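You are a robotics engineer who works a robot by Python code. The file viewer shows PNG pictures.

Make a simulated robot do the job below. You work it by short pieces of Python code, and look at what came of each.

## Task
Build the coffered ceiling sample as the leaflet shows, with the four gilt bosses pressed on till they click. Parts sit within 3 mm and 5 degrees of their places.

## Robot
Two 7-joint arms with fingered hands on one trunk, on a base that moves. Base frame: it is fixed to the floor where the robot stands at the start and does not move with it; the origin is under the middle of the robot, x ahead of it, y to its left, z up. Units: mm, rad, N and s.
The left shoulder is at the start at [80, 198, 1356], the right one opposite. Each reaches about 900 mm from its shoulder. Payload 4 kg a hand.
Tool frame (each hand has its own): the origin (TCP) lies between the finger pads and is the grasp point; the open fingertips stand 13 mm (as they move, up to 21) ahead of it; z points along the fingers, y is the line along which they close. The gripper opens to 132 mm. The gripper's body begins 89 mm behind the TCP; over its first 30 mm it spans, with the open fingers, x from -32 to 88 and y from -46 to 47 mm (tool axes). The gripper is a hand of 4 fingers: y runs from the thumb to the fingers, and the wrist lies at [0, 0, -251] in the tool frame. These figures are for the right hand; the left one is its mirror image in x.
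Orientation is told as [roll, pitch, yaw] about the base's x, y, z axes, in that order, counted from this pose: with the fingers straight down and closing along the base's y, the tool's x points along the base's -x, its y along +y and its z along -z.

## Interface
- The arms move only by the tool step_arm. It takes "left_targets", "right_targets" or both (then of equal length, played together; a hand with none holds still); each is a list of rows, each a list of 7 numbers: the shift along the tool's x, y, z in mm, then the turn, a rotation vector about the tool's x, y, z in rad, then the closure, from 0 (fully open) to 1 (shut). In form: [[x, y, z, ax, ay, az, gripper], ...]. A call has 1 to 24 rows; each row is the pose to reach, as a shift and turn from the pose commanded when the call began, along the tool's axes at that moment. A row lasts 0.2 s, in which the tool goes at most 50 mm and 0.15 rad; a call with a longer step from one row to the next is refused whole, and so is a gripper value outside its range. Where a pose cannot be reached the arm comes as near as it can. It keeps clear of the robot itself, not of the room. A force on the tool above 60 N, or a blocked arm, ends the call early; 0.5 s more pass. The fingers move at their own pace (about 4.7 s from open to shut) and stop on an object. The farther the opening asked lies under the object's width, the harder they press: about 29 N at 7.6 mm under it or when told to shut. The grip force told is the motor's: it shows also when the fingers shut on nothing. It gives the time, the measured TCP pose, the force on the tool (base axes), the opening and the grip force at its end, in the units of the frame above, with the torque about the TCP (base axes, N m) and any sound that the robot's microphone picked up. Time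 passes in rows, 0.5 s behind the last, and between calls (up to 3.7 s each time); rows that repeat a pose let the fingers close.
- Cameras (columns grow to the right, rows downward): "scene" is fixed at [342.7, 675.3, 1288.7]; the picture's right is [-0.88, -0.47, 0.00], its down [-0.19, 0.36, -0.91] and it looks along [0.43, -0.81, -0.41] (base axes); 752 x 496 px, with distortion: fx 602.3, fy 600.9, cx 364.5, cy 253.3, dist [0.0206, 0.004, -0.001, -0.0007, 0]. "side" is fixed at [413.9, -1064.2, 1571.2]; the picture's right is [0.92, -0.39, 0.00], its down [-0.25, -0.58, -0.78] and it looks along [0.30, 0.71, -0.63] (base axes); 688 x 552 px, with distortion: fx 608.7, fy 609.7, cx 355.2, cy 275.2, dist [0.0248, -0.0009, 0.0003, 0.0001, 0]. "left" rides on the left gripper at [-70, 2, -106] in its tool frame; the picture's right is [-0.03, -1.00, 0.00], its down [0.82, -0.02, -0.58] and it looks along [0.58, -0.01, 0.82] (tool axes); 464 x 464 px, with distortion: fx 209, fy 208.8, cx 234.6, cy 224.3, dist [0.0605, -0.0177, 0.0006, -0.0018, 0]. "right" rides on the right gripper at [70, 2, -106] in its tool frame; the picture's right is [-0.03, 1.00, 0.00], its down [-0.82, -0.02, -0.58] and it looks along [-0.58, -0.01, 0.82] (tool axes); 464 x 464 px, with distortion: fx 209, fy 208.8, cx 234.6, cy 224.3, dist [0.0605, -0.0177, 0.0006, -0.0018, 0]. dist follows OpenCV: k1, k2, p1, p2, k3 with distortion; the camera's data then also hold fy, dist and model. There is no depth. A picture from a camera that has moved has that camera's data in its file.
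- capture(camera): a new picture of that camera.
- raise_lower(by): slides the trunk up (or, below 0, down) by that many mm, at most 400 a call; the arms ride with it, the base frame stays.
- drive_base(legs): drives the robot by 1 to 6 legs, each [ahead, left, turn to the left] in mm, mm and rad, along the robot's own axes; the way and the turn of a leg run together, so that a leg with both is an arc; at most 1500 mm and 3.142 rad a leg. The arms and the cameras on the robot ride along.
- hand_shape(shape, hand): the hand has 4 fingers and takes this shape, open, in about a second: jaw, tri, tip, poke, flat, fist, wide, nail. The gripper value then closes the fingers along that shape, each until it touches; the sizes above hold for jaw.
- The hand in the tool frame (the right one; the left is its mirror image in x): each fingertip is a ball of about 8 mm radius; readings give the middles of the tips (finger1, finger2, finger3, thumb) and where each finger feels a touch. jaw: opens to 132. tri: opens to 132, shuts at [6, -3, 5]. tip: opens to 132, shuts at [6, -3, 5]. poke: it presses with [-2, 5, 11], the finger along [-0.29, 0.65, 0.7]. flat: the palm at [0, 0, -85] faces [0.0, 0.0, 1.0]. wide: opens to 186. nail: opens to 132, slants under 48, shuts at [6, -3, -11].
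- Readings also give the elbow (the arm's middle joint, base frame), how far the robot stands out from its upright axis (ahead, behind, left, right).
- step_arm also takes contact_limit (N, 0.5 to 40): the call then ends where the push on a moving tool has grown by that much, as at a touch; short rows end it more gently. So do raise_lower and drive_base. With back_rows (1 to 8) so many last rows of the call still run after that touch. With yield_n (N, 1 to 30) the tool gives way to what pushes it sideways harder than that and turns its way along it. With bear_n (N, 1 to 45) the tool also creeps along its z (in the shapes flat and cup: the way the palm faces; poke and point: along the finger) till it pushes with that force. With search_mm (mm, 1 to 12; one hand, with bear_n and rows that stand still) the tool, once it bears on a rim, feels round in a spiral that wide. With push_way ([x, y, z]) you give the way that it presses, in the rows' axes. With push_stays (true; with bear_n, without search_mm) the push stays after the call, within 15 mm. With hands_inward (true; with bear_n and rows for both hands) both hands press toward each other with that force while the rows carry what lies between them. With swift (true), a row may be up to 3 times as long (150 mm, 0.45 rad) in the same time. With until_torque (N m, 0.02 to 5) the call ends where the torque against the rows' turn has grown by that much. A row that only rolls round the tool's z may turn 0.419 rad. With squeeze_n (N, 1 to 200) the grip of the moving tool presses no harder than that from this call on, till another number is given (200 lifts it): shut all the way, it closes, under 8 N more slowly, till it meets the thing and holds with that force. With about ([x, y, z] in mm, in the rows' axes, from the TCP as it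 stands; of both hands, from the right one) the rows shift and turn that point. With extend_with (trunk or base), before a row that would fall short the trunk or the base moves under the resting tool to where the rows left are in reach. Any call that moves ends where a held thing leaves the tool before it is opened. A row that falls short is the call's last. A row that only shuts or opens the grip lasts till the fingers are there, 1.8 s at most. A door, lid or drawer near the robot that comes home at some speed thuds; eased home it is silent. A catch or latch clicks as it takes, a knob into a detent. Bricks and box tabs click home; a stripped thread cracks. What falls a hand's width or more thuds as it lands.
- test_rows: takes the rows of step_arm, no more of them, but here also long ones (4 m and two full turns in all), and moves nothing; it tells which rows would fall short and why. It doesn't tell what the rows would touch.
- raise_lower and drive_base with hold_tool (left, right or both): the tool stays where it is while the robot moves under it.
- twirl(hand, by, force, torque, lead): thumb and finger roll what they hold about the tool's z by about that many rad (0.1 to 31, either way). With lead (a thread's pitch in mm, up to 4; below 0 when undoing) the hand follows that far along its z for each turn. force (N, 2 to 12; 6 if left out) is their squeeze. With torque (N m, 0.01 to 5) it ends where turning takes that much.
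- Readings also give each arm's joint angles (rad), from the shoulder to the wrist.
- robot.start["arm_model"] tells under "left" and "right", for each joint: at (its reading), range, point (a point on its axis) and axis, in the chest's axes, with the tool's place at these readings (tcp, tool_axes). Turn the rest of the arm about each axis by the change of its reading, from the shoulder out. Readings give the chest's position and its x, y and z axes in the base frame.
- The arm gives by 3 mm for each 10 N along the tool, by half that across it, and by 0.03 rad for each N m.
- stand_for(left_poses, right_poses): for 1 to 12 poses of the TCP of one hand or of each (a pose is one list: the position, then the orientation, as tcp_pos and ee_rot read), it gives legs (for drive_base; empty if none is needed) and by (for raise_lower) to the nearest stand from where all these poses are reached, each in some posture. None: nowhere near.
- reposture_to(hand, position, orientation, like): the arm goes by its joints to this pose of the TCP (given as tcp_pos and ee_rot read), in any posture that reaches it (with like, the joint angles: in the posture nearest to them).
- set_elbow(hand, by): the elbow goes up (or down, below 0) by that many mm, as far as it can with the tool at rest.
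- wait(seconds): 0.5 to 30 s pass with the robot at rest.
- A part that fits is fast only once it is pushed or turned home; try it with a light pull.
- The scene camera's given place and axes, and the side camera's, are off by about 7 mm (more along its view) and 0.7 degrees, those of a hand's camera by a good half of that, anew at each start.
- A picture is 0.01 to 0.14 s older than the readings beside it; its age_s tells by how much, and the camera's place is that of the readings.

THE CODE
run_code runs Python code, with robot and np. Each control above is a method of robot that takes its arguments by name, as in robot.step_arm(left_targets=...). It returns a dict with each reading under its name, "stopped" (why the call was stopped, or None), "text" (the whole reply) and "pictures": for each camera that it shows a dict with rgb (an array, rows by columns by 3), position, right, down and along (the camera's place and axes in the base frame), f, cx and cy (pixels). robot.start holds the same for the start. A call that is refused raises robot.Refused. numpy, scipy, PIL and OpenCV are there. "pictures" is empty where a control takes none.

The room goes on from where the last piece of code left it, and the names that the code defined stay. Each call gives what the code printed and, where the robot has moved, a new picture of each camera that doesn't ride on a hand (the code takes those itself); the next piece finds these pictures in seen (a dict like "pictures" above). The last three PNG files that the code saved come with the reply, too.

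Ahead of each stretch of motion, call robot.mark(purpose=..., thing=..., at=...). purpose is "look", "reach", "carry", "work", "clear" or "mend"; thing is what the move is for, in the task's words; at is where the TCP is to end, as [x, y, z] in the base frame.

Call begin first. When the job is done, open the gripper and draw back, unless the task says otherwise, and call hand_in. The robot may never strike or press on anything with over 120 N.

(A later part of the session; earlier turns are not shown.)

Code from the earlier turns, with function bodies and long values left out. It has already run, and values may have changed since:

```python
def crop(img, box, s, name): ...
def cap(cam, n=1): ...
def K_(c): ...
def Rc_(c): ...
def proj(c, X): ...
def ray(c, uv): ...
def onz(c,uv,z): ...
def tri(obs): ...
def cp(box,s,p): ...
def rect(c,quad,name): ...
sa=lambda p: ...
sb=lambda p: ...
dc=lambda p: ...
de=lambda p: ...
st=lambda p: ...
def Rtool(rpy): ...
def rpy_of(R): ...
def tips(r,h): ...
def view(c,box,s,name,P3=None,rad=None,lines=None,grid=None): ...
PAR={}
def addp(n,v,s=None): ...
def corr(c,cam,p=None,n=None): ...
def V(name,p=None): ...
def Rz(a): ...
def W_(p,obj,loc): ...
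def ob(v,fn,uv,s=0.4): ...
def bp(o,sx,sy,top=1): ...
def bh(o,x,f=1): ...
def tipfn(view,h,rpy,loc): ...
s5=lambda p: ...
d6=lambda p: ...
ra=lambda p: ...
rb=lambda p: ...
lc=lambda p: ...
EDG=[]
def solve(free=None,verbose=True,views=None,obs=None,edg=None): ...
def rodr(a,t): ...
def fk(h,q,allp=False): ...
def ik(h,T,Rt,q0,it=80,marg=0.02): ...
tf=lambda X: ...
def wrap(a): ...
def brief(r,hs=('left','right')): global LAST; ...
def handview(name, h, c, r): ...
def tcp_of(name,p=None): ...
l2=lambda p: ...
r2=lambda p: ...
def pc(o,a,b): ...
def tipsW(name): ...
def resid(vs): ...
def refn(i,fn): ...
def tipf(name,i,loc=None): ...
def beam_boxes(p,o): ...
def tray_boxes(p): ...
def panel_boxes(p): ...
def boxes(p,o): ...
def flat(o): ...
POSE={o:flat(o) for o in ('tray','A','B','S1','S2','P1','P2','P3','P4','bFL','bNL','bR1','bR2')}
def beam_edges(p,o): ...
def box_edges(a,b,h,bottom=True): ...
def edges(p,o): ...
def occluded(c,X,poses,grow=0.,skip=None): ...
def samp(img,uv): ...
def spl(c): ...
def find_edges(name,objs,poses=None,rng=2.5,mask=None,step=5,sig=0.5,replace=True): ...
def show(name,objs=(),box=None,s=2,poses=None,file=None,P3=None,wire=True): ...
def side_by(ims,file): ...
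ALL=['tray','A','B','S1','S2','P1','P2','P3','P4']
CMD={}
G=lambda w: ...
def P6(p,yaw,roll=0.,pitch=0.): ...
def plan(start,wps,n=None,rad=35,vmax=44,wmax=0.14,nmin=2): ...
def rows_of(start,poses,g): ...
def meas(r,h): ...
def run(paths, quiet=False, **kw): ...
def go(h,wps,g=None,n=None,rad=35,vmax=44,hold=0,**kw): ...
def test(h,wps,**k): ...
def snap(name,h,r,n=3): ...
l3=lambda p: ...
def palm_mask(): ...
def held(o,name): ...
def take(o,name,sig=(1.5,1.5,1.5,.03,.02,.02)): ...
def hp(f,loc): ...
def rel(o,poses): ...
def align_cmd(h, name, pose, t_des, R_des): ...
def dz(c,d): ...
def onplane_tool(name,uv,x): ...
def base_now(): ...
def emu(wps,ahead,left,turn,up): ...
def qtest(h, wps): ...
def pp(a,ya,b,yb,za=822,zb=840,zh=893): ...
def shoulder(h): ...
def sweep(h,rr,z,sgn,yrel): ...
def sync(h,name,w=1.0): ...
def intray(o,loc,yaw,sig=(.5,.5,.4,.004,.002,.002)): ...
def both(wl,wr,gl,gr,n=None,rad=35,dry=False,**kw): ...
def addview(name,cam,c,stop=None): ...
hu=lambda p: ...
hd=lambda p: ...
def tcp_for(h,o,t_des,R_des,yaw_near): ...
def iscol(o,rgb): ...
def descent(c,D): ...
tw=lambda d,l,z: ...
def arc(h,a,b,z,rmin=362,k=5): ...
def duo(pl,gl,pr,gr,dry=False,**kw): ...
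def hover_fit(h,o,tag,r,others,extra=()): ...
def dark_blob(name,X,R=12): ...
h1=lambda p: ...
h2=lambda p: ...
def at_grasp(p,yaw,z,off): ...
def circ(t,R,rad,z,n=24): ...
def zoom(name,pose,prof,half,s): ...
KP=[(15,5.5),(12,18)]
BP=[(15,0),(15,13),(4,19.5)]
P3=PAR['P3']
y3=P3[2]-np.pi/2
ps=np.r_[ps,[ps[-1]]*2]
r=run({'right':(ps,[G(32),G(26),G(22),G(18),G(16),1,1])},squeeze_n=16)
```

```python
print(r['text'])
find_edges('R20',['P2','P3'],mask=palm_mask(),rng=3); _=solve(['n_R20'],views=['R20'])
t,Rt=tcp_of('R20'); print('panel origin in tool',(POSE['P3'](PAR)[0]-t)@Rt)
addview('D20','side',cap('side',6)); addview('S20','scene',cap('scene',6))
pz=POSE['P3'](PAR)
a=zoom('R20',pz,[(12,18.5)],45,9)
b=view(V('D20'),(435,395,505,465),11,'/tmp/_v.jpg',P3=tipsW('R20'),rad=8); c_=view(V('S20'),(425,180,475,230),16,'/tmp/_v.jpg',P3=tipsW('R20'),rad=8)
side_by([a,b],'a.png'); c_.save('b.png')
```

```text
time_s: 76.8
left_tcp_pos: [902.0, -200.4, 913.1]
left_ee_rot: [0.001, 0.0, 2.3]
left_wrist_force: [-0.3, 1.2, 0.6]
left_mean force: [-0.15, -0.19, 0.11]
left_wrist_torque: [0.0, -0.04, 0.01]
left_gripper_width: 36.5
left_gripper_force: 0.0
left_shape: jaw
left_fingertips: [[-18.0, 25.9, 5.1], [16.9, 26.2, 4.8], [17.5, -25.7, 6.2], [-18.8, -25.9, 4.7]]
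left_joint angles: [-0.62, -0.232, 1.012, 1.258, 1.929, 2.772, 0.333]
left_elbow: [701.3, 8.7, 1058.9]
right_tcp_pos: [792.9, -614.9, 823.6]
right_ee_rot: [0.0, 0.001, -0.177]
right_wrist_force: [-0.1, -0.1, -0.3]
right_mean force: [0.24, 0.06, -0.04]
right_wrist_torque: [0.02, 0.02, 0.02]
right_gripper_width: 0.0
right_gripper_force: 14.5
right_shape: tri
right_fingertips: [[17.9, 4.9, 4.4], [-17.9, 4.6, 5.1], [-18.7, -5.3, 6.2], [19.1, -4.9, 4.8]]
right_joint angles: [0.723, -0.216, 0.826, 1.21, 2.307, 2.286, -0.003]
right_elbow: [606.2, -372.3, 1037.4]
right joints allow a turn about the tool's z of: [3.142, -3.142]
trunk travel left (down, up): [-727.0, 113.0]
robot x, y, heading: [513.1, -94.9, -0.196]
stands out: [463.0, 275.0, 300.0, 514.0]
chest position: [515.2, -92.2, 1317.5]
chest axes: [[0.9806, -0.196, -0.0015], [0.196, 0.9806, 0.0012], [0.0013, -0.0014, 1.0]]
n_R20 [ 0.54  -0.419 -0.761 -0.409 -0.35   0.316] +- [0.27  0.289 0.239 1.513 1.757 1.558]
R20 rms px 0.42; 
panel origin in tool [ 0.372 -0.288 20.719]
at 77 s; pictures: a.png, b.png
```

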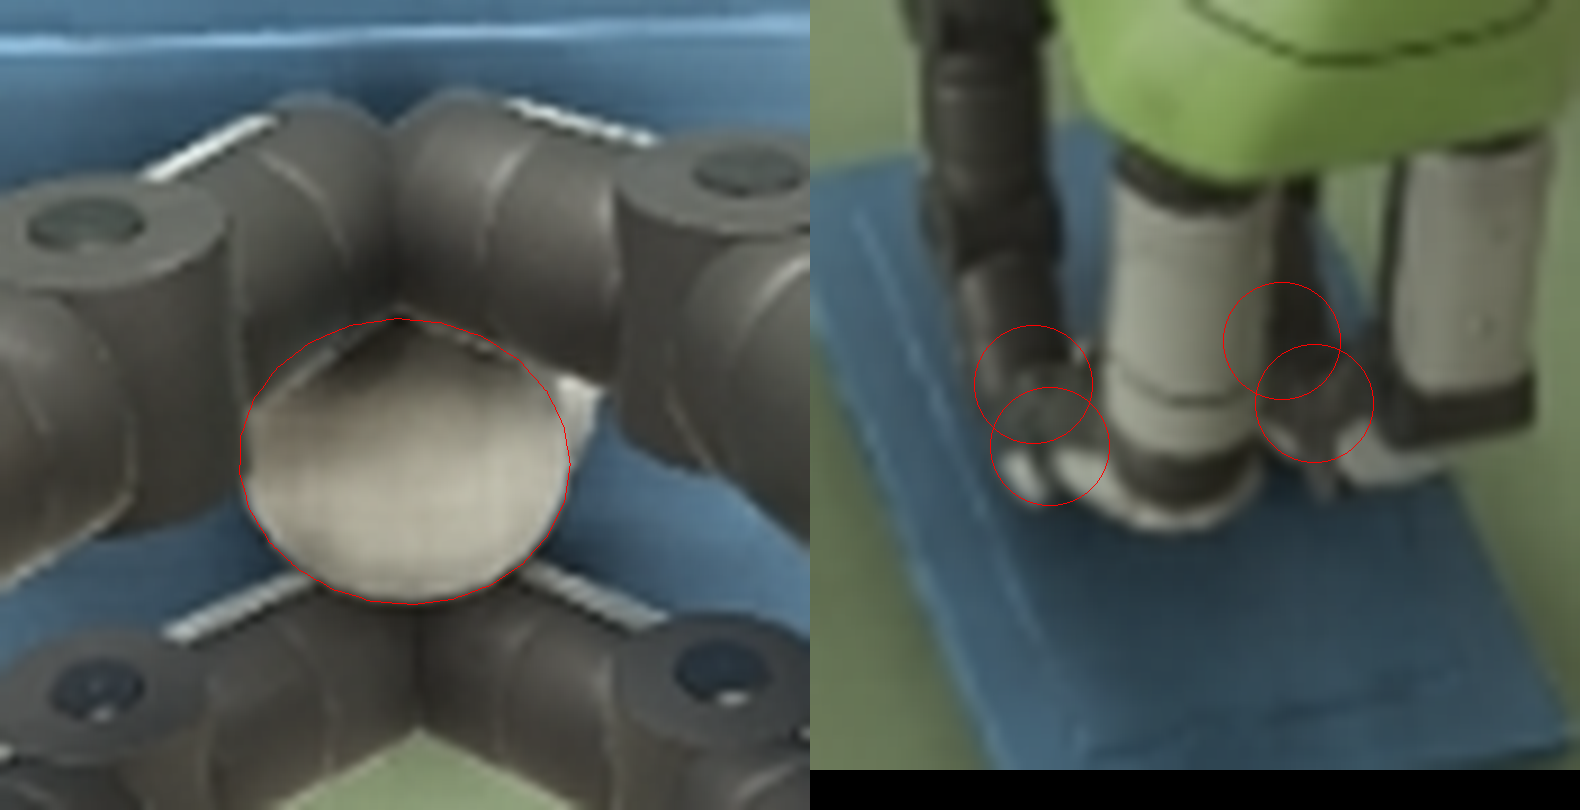

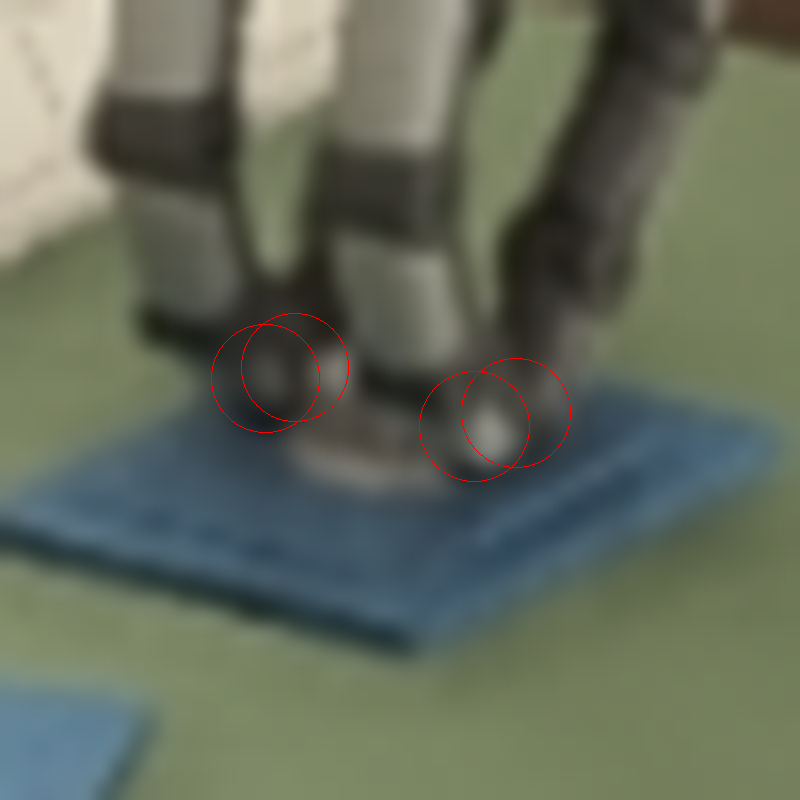

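```python
cFR=W_(PAR,'tray',[100.3,-142.8,0])
robot.mark(purpose='carry',thing='blue panel',at=[float(cFR[0]),float(cFR[1]),842])
c0=CMD['right']; r=run({'right':([dz(c0,3),dz(c0,7),dz(c0,10)],1)})
snap('R21','right',r); show('R21',['P3','P2'],s=2,file='a.png'); print(r['right_fingertips'])
```

```text
meas-cmd right [0.2 2.3 1.1] [-0.001 -0.001 -0.004]
t 77.9 stopped: None
  right [793.1, -613.8, 833.1] [-0.001, -0.001, -0.181] F [-0.4, -0.1, 0.3] T [0.01, 0.03, 0.02] w 0.0 gf 16.3
   right joints allow a turn about the tool's z of [3.142, -3.142]
R21 cam-tcp diff (tool axes) [-1.18 -1.   -1.47]
[[17.9, 4.9, 4.4], [-17.9, 4.6, 5.1], [-18.7, -5.3, 6.2], [19.1, -4.9, 4.8]]
at 78 s; pictures: scene, side, a.png
```

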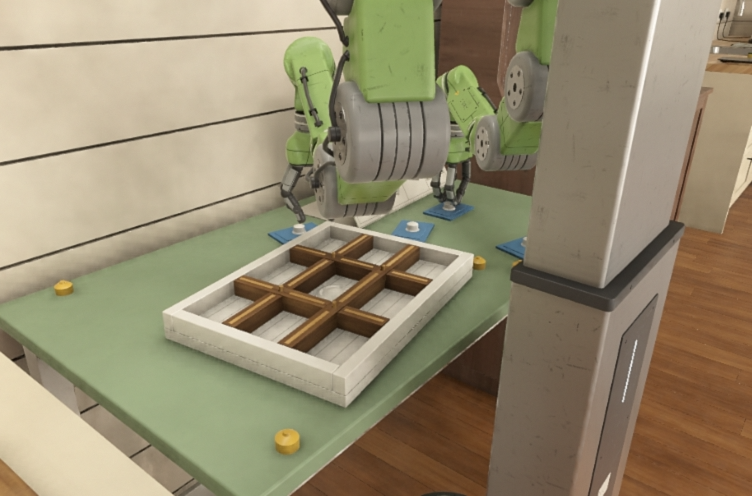

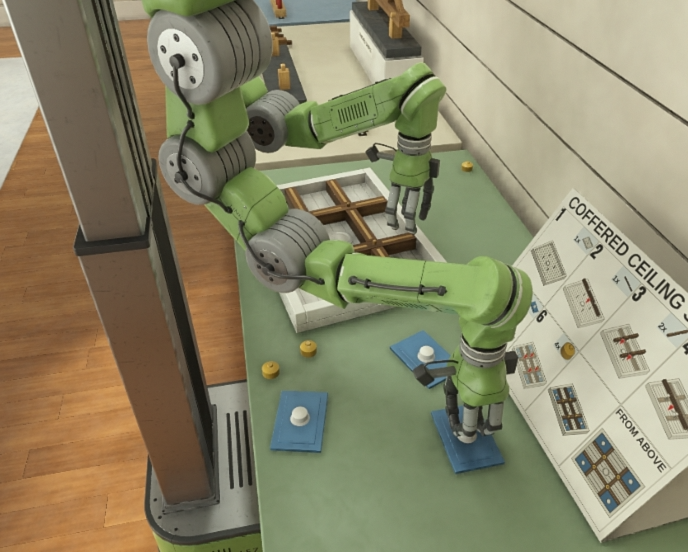

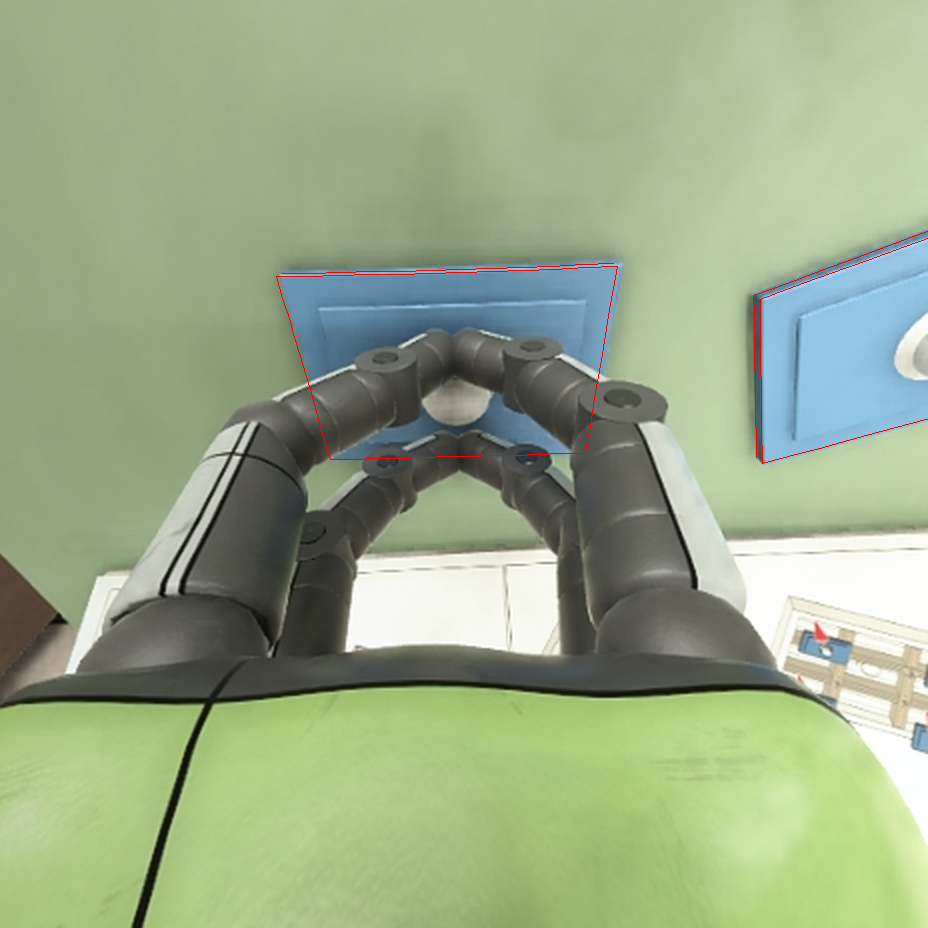

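```python
find_edges('R21',['P2','P3'],mask=palm_mask(),rng=3); _=solve(['n_R21'],views=['R21']); sync('right','R21',.8)
PIN={'right':[18,0],'left':[-18,0]}
g3=at_grasp(P3,P3[2],822,PIN['right']); c0=CMD['right']
w=[np.r_[c0[:2],843,0,0,c0[5]+0.1],dz(g3,21)]
robot.mark(purpose='mend',thing='blue panel',at=[float(x) for x in g3[:3]])
if test('right',w+[g3])['text'].startswith('every'):
    r=go('right',w,g=G(34),rad=5)
    snap('R22','right',r)
    for it in range(2):
        find_edges('R22',['P2','P3','P1','tray'],mask=palm_mask(),rng=5-2.5*it); _=solve(['n_R22'],views=['R22'],verbose=it==1)
    t,Rt=tcp_of('R22'); print('panel origin in tool',(POSE['P3'](PAR)[0]-t)@Rt, r['right_fingertips'])
    show('R22',['P3','P2','P1'],s=3,file='a.png',P3=tipsW('R22'))
```

```text
n_R21 [ 0.408 -1.237 -1.028 -0.231 -0.184 -0.129] +- [0.293 0.314 0.257 1.559 1.763 1.551]
R21 rms px 0.49; 
right 14 every row is in reach
right fingertips at the last pose, as now bent (base frame): [[787.0, -614.0, 817.0], [793.0, -579.0, 817.0], [803.0, -581.0, 817.0], [796.0, -617.0, 817.0]]
  meas-cmd right [-0.4  0.3  0.2] [-0.001  0.     0.003]
t 81.2 stopped: None
  right [795.7, -598.0, 843.2] [-0.001, 0.0, 1.396] F [0.5, -0.4, -0.5] T [0.01, 0.0, 0.0] w 33.6 gf 0.2
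   right joints allow a turn about the tool's z of [4.887, -1.571]
R22 cam-tcp diff (tool axes) [-0.17 -0.02  0.2 ]
n_R22 [ 1.072 -0.958 -0.833  6.475  9.919  4.096] +- [0.269 0.28  0.322 1.694 1.337 0.9  ]
R22 rms px 0.59; 
panel origin in tool [18.278 -0.948 40.822] [[17.6, 24.3, 6.5], [-17.5, 25.7, 4.9], [-17.7, -25.5, 5.2], [18.9, -26.2, 5.7]]
at 81 s; pictures: scene, side, a.png
```

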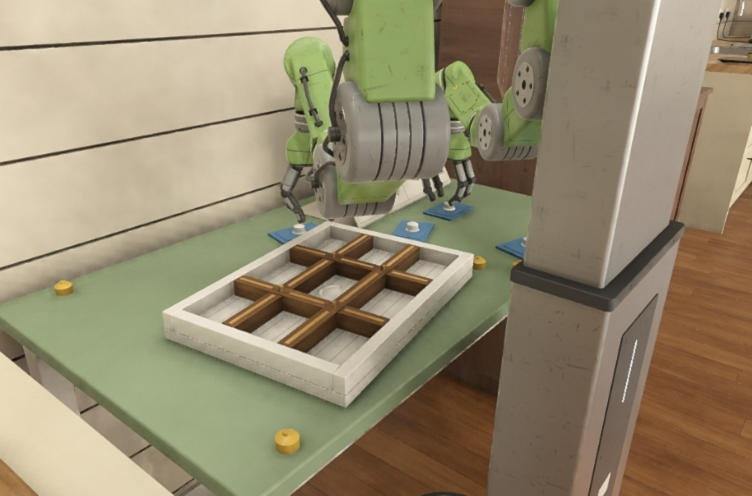

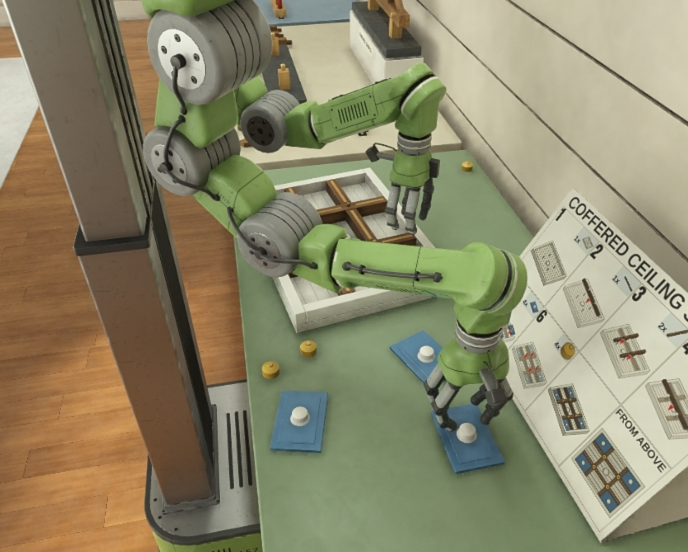

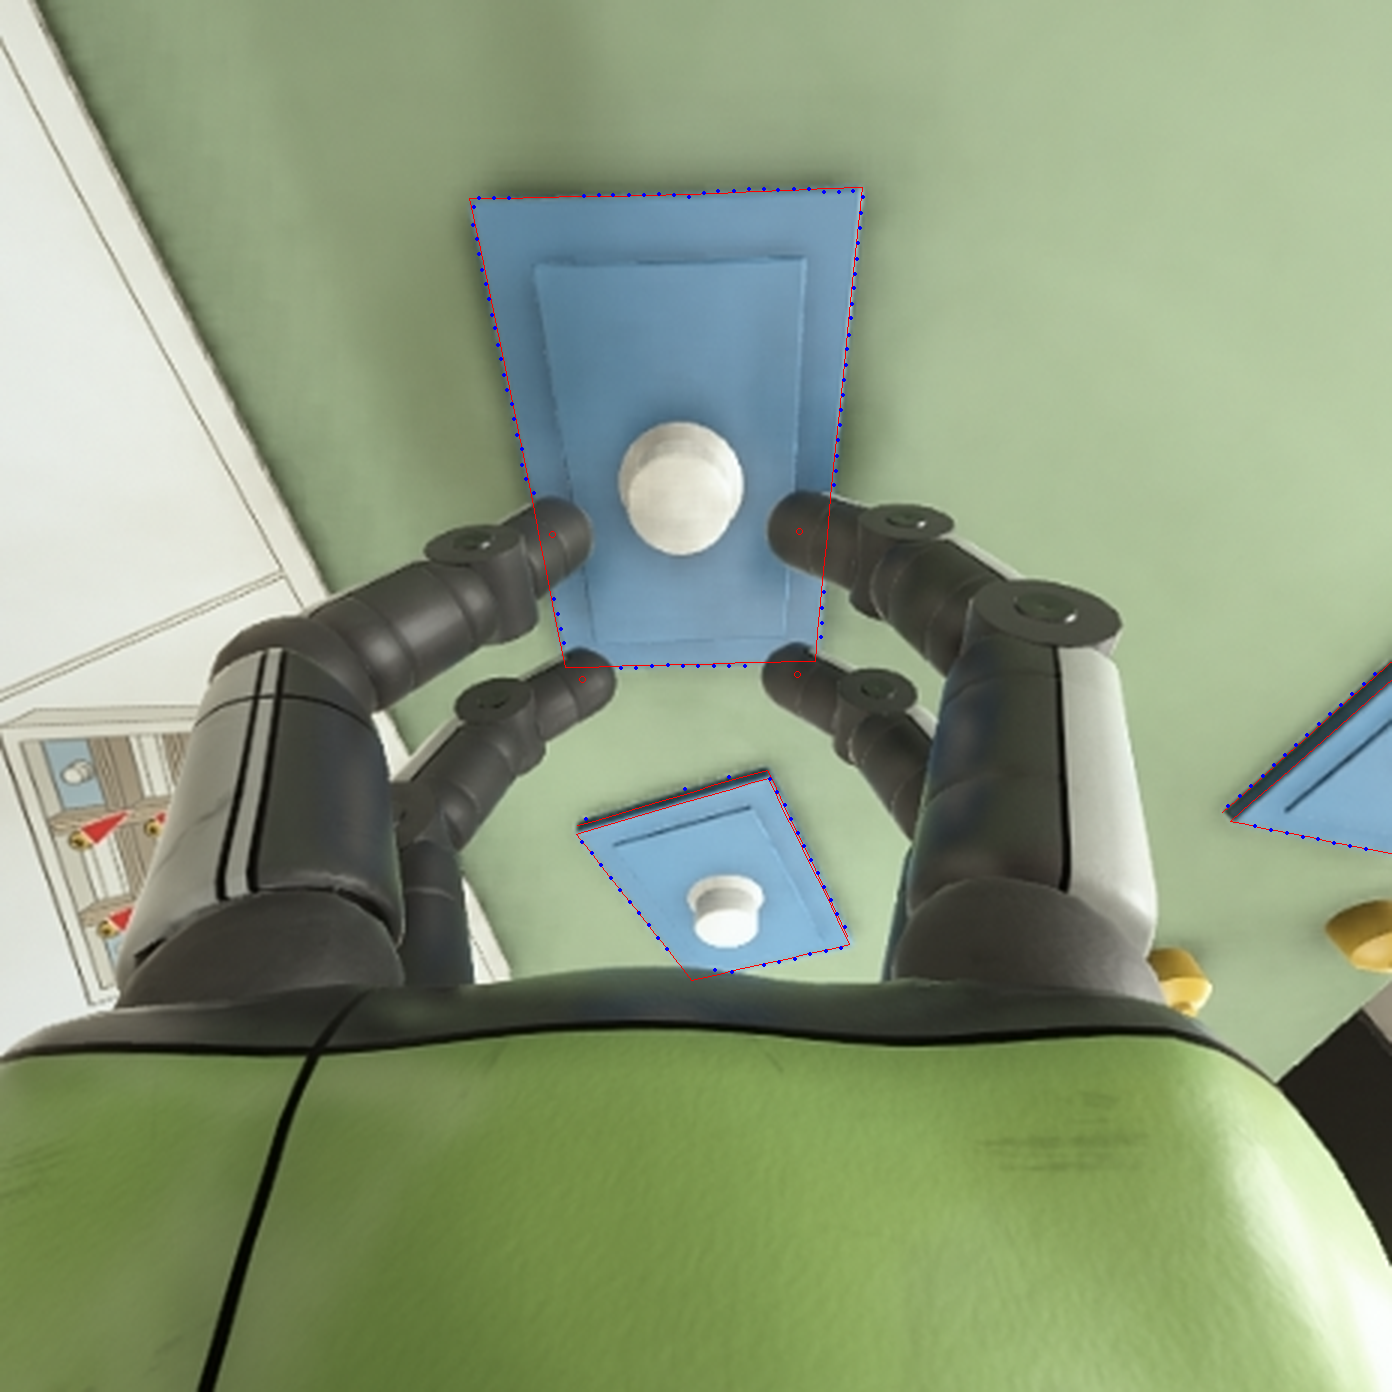

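```python
def renew(o,tag,s=(3,3,.05)):
    t,R=POSE[o](PAR); addp(o+tag,[t[0],t[1],np.arctan2(R[1,0],R[0,0])],np.array(s)); POSE[o]=flat(o+tag); return o+tag
k=renew('P3','b'); find_edges('R22',['P2','P3','P1'],mask=palm_mask()); _=solve(['n_R22',k],views=['R22'])
t,Rt=tcp_of('R22'); print('panel origin in tool',(POSE['P3'](PAR)[0]-t)@Rt)
sync('right','R22'); CMD['right'][3:5]=0
g3=at_grasp(PAR[k],CMD['right'][5],PAR['zt'][0]+20.2,PIN['right'])
ps=plan(CMD['right'],[g3],n=3); ps=np.r_[ps,[ps[-1]]*2]
r=run({'right':(ps,[G(30)]*3+[1,1])},squeeze_n=12)
print(r['right_fingertips'])
snap('R23','right',r); show('R23',['P3','P2'],s=3,file='a.png')
```

```text
n_R22 [-0.185  0.715 -0.919  4.823  6.52   2.883] +- [0.556 0.572 0.311 1.775 1.563 1.701]
P3b [ 792.103 -614.575    1.395] +- [0.334 0.43  0.004]
R22 rms px 0.57; 
panel origin in tool [18.243 -0.812 40.688]
  meas-cmd right [ 0.7 -1.6  0.8] [-0.001 -0.002 -0.009]
t 84.4 stopped: None
  right [795.9, -598.4, 822.7] [-0.001, -0.002, 1.39] F [0.0, 0.2, 1.1] T [-0.05, 0.02, -0.01] w 13.1 gf 5.3
   left_mean force [0.14, 0.04, -0.48]
   right_mean force [0.32, -0.15, 0.32]
   right_touch [[18.2, 12.4, 5.3], None, None, [17.6, -11.5, 4.7]]
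   right joints allow a turn about the tool's z of [4.712, -1.571]
[[17.5, 18.5, 4.8], [-18.4, 5.6, 3.7], [-17.8, -6.2, 4.1], [18.8, -16.6, 5.1]]
R23 cam-tcp diff (tool axes) [-0.31 -1.77  0.36]
at 84 s; pictures: scene, side, a.png
```

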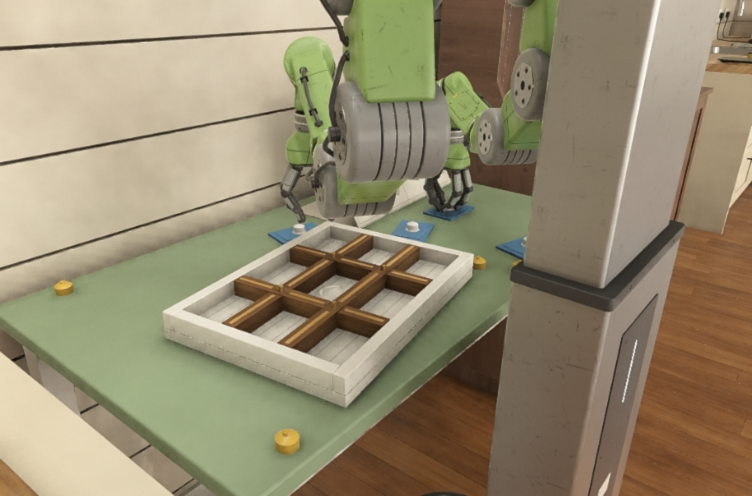

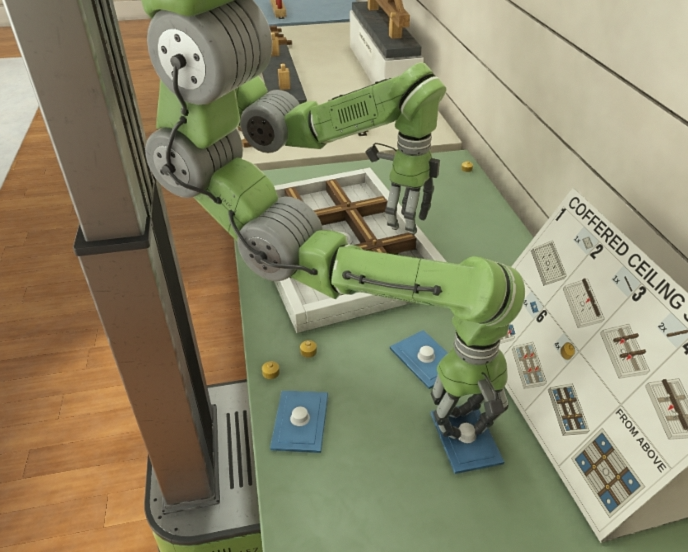

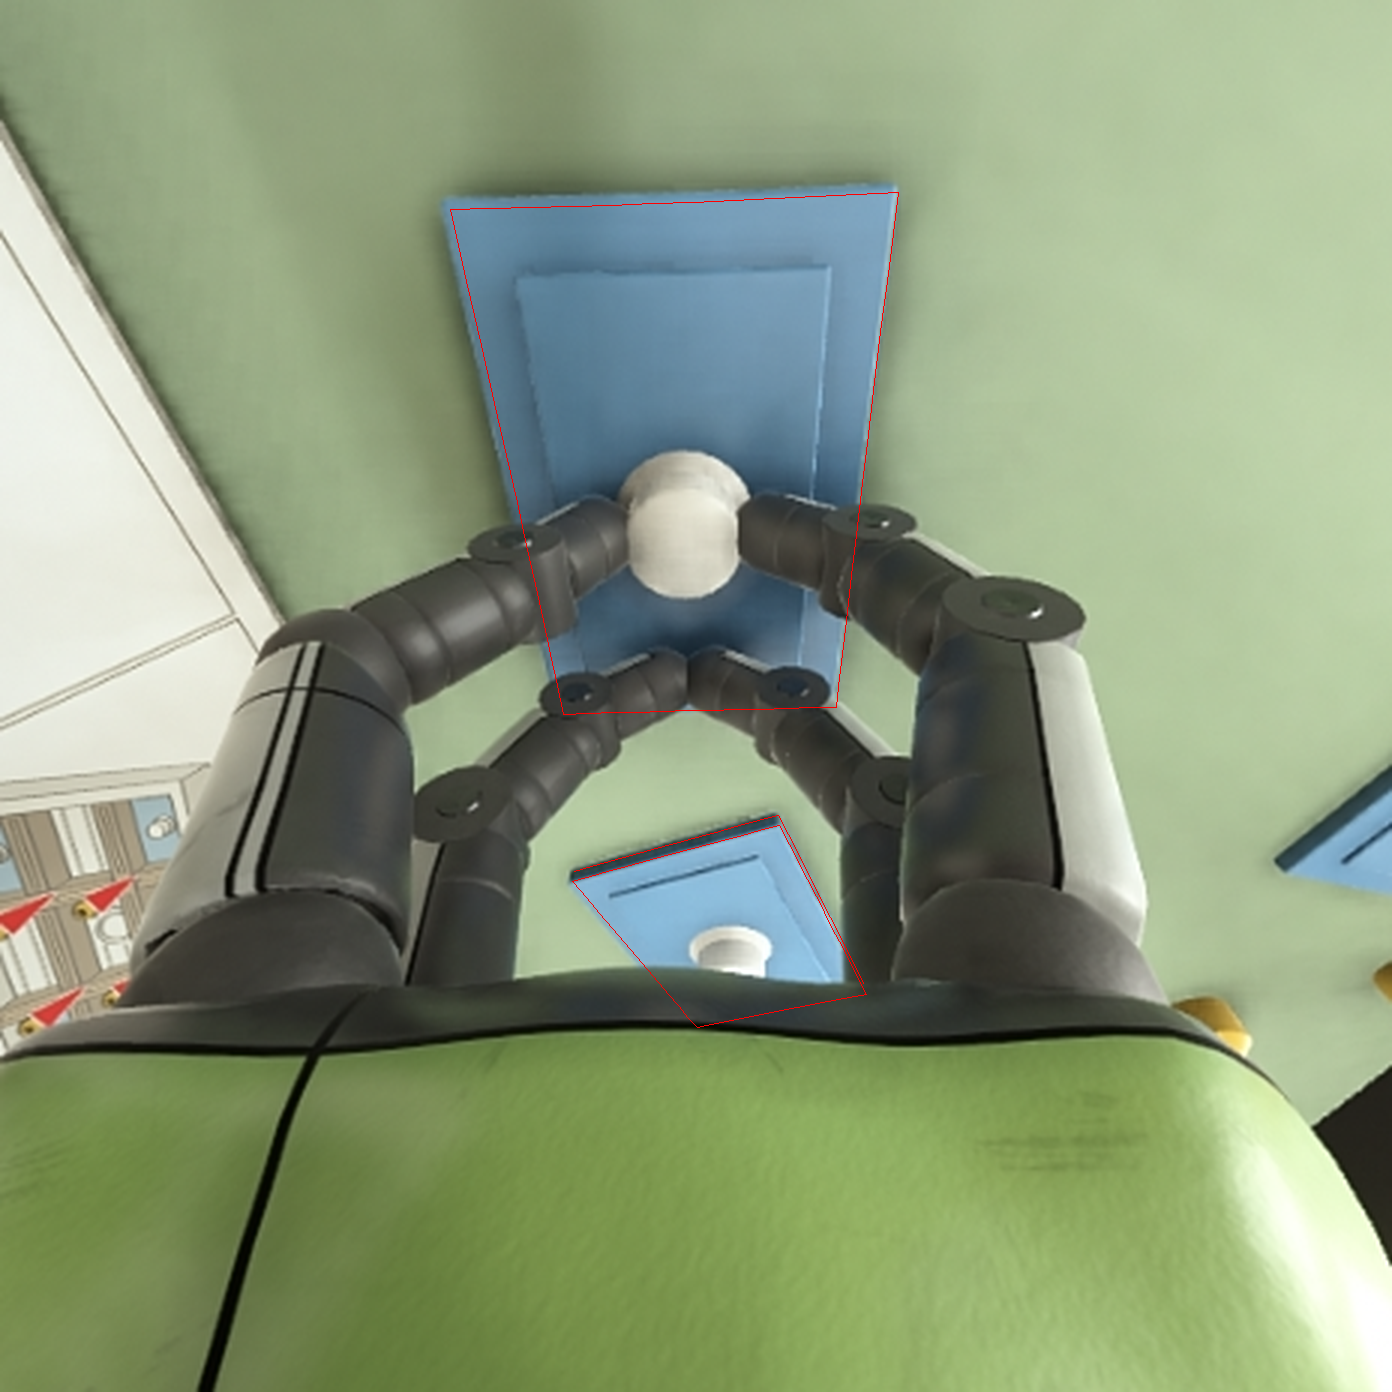

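```python
P4=PAR['P4']; zt=PAR['zt'][0]
g4=at_grasp(P4,P4[2],zt+20.2,PIN['left']); w=[dz(g4,66),dz(g4,26)]
def approach_fit(h,o,tag,r,others):
    v=h[0].upper()+tag; snap(v,h,r); k=renew(o,tag,(1.5,1.5,.02))
    for it in range(2):
        find_edges(v,[o]+others,mask=palm_mask(),rng=6-3.5*it); solve(['n_'+v,k],views=[v],verbose=it==1)
    t,Rt=tcp_of(v); print('origin in tool',(POSE[o](PAR)[0]-t)@Rt, 'edge points',sum(len(e[2]) for e in EDG if e[0]==v and e[1].obj==o)); return v,k
if test('left',w+[g4])['text'].startswith('every'):
    robot.mark(purpose='reach',thing='far blue panel',at=[float(x) for x in g4[:3]])
    r=go('left',w,g=G(33),rad=25)
    v,k=approach_fit('left','P4','24',r,['tray','P2'])
    show(v,['P4','tray','P2'],s=3,file='a.png',P3=tipsW(v))
```

```text
left 12 every row is in reach
left fingertips at the last pose, as now bent (base frame): [[995.0, -307.0, 817.0], [980.0, -340.0, 817.0], [1027.0, -362.0, 817.0], [1043.0, -328.0, 817.0]]
  meas-cmd left [ 0.7 -0.1 -0.3] [ 0.001 -0.004 -0.001]
t 87.0 stopped: None
  left [1011.3, -334.3, 847.6] [0.001, -0.004, 1.131] F [0.7, -1.2, 0.5] T [0.0, -0.01, 0.0] w 32.8 gf 0.1
   right_touch [[18.0, 12.5, 5.3], None, None, [17.4, -11.0, 5.2]]
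   left joints allow a turn about the tool's z of [2.793, -3.316]
L24 cam-tcp diff (tool axes) [ 1.19 -0.88 -0.92]
n_L24 [ 0.578  0.187 -1.098 -1.197  0.435  0.289] +- [0.768 0.356 0.285 1.749 1.907 1.823]
P424 [1017.028 -318.215    1.137] +- [0.819 0.353 0.003]
L24 rms px 0.53; 
origin in tool [-17.187   2.539  45.434] edge points 86
at 87 s; pictures: scene, side, a.png
```

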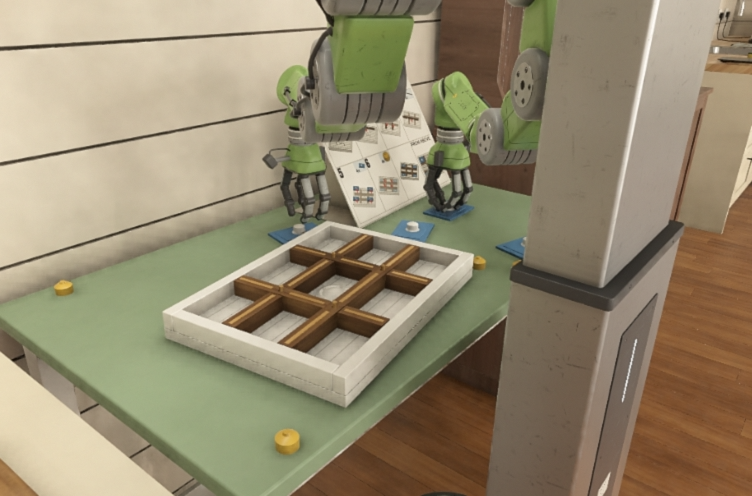

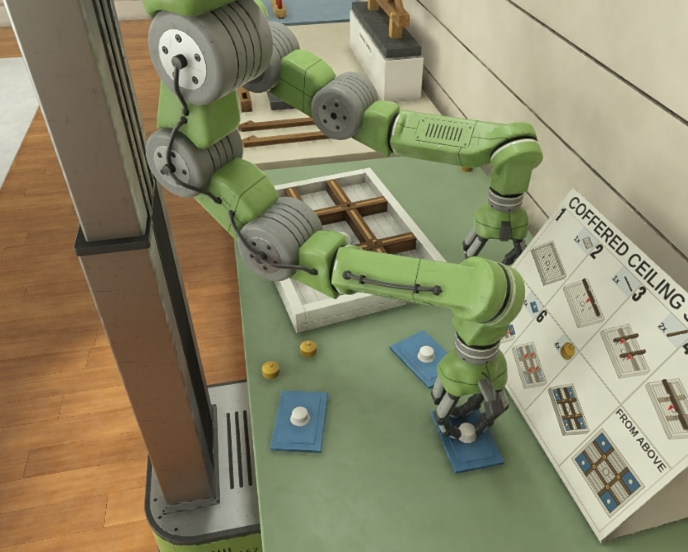

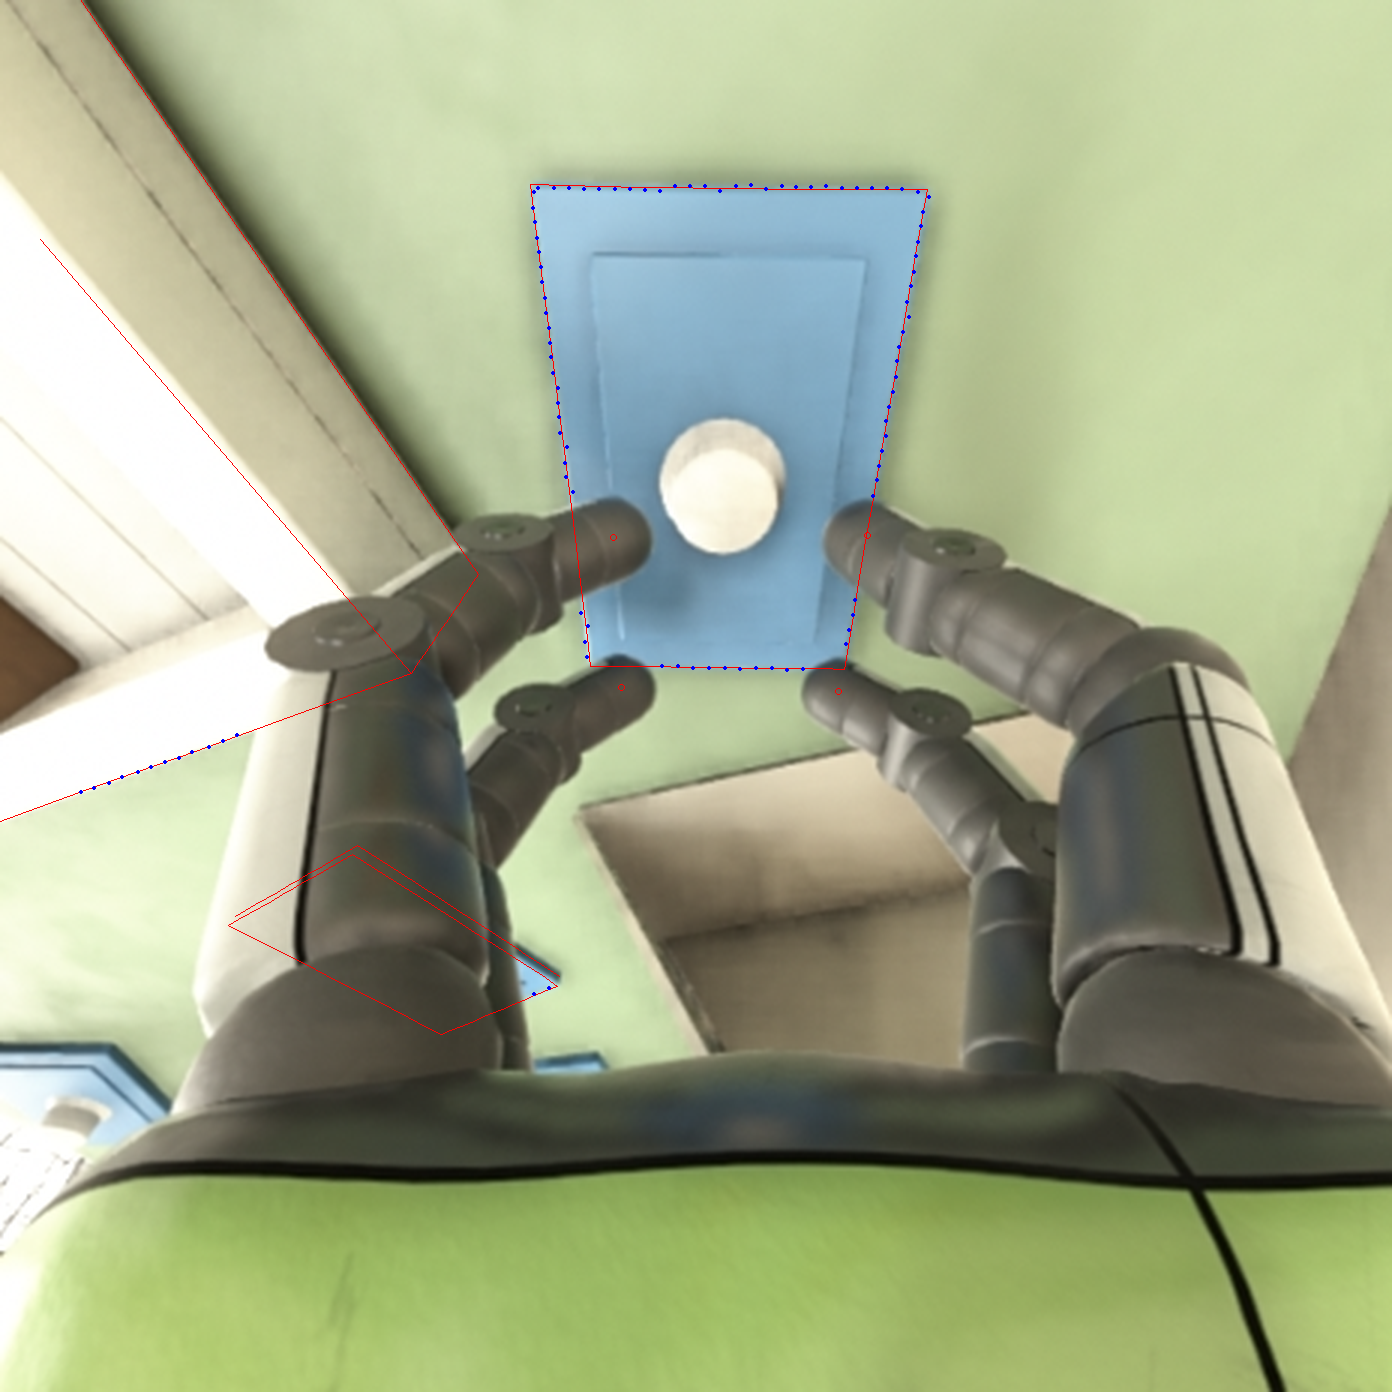

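```python
def pinch(h,v,k,zrel=20.2,op=30,sq=12,off=None):
    sync(h,v); c=CMD[h]; R=Rtool(c[3:]); off=PIN[h] if off is None else off
    g=c.copy(); g[:3]=np.r_[PAR[k][:2],PAR['zt'][0]+zrel-5]-R@np.r_[off,5]
    ps=plan(c,[dz(g,(c[2]-g[2])*0.6),g],n=4,rad=5); ps=np.r_[ps,[ps[-1]]*2]
    r=run({h:(ps,[G(op)]*4+[1,1])},squeeze_n=sq); print(r[h+'_fingertips']); return r
r=pinch('left',v,k); print(r['right_gripper_force'],r['right_gripper_width'])
def inhand(h,o,tag,r,others):
    v=h[0].upper()+tag; snap(v,h,r); take(o,v,(1.5,1.5,1.5,.02,.03,.05)); PS=dict(POSE); PS[o]=held(o,v)
    for it in range(2):
        find_edges(v,[o]+others,poses=PS,mask=palm_mask(),rng=7-4.5*it); solve(['g_'+o,'n_'+v],views=[v],verbose=it==1)
    im=show(v,[o]+others,poses=PS); EDG[:]=[e for e in EDG if not(e[0]==v and e[1].obj==o)]; return im
side_by([inhand('left','P4','25',r,['tray']),inhand('right','P3','25',r,['P2','P1'])],'a.png')
```

```text
meas-cmd left [-1.   0.3  1.2] [-0.002  0.003  0.003]
t 89.9 stopped: None
  left [1008.4, -334.2, 823.0] [-0.001, 0.0, 1.134] F [-0.2, 0.0, -1.0] T [0.03, -0.04, 0.0] w 13.4 gf 12.0
   left_mean force [-0.17, -0.02, -0.07]
   left_touch [[-18.3, 10.4, 5.2], None, None, [-17.2, -11.2, 5.5]]
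   right_mean force [0.02, -0.13, 0.49]
   right_touch [[17.8, 11.8, 5.1], None, None, [17.4, -11.1, 5.2]]
   left joints allow a turn about the tool's z of [2.793, -3.142]
[[-17.6, 17.0, 5.2], [17.9, 4.8, 3.4], [17.1, -6.7, 4.4], [-18.3, -16.6, 5.6]]
5.5 13.9
L25 cam-tcp diff (tool axes) [1.13 0.25 1.4 ]
g_P4 [-17.952  -0.355  19.698   0.002  -0.02   -0.003] +- [0.093 0.177 0.428 0.02  0.011 0.003]
n_L25 [ 0.02   0.557 -0.315  0.357 -0.366 -0.606] +- [0.8   0.51  0.735 1.97  1.976 1.93 ]
L25 rms px 0.48; 
R25 cam-tcp diff (tool axes) [-0.33 -1.66  0.46]
g_P3 [18.05   0.296 18.217  0.002 -0.01   0.006] +- [0.094 0.17  0.416 0.02  0.01  0.003]
n_R25 [-1.016  0.908  0.128  0.299  2.316  2.435] +- [0.533 0.443 0.399 1.757 1.401 1.753]
R25 rms px 0.37;
at 90 s; pictures: scene, side, a.png
```

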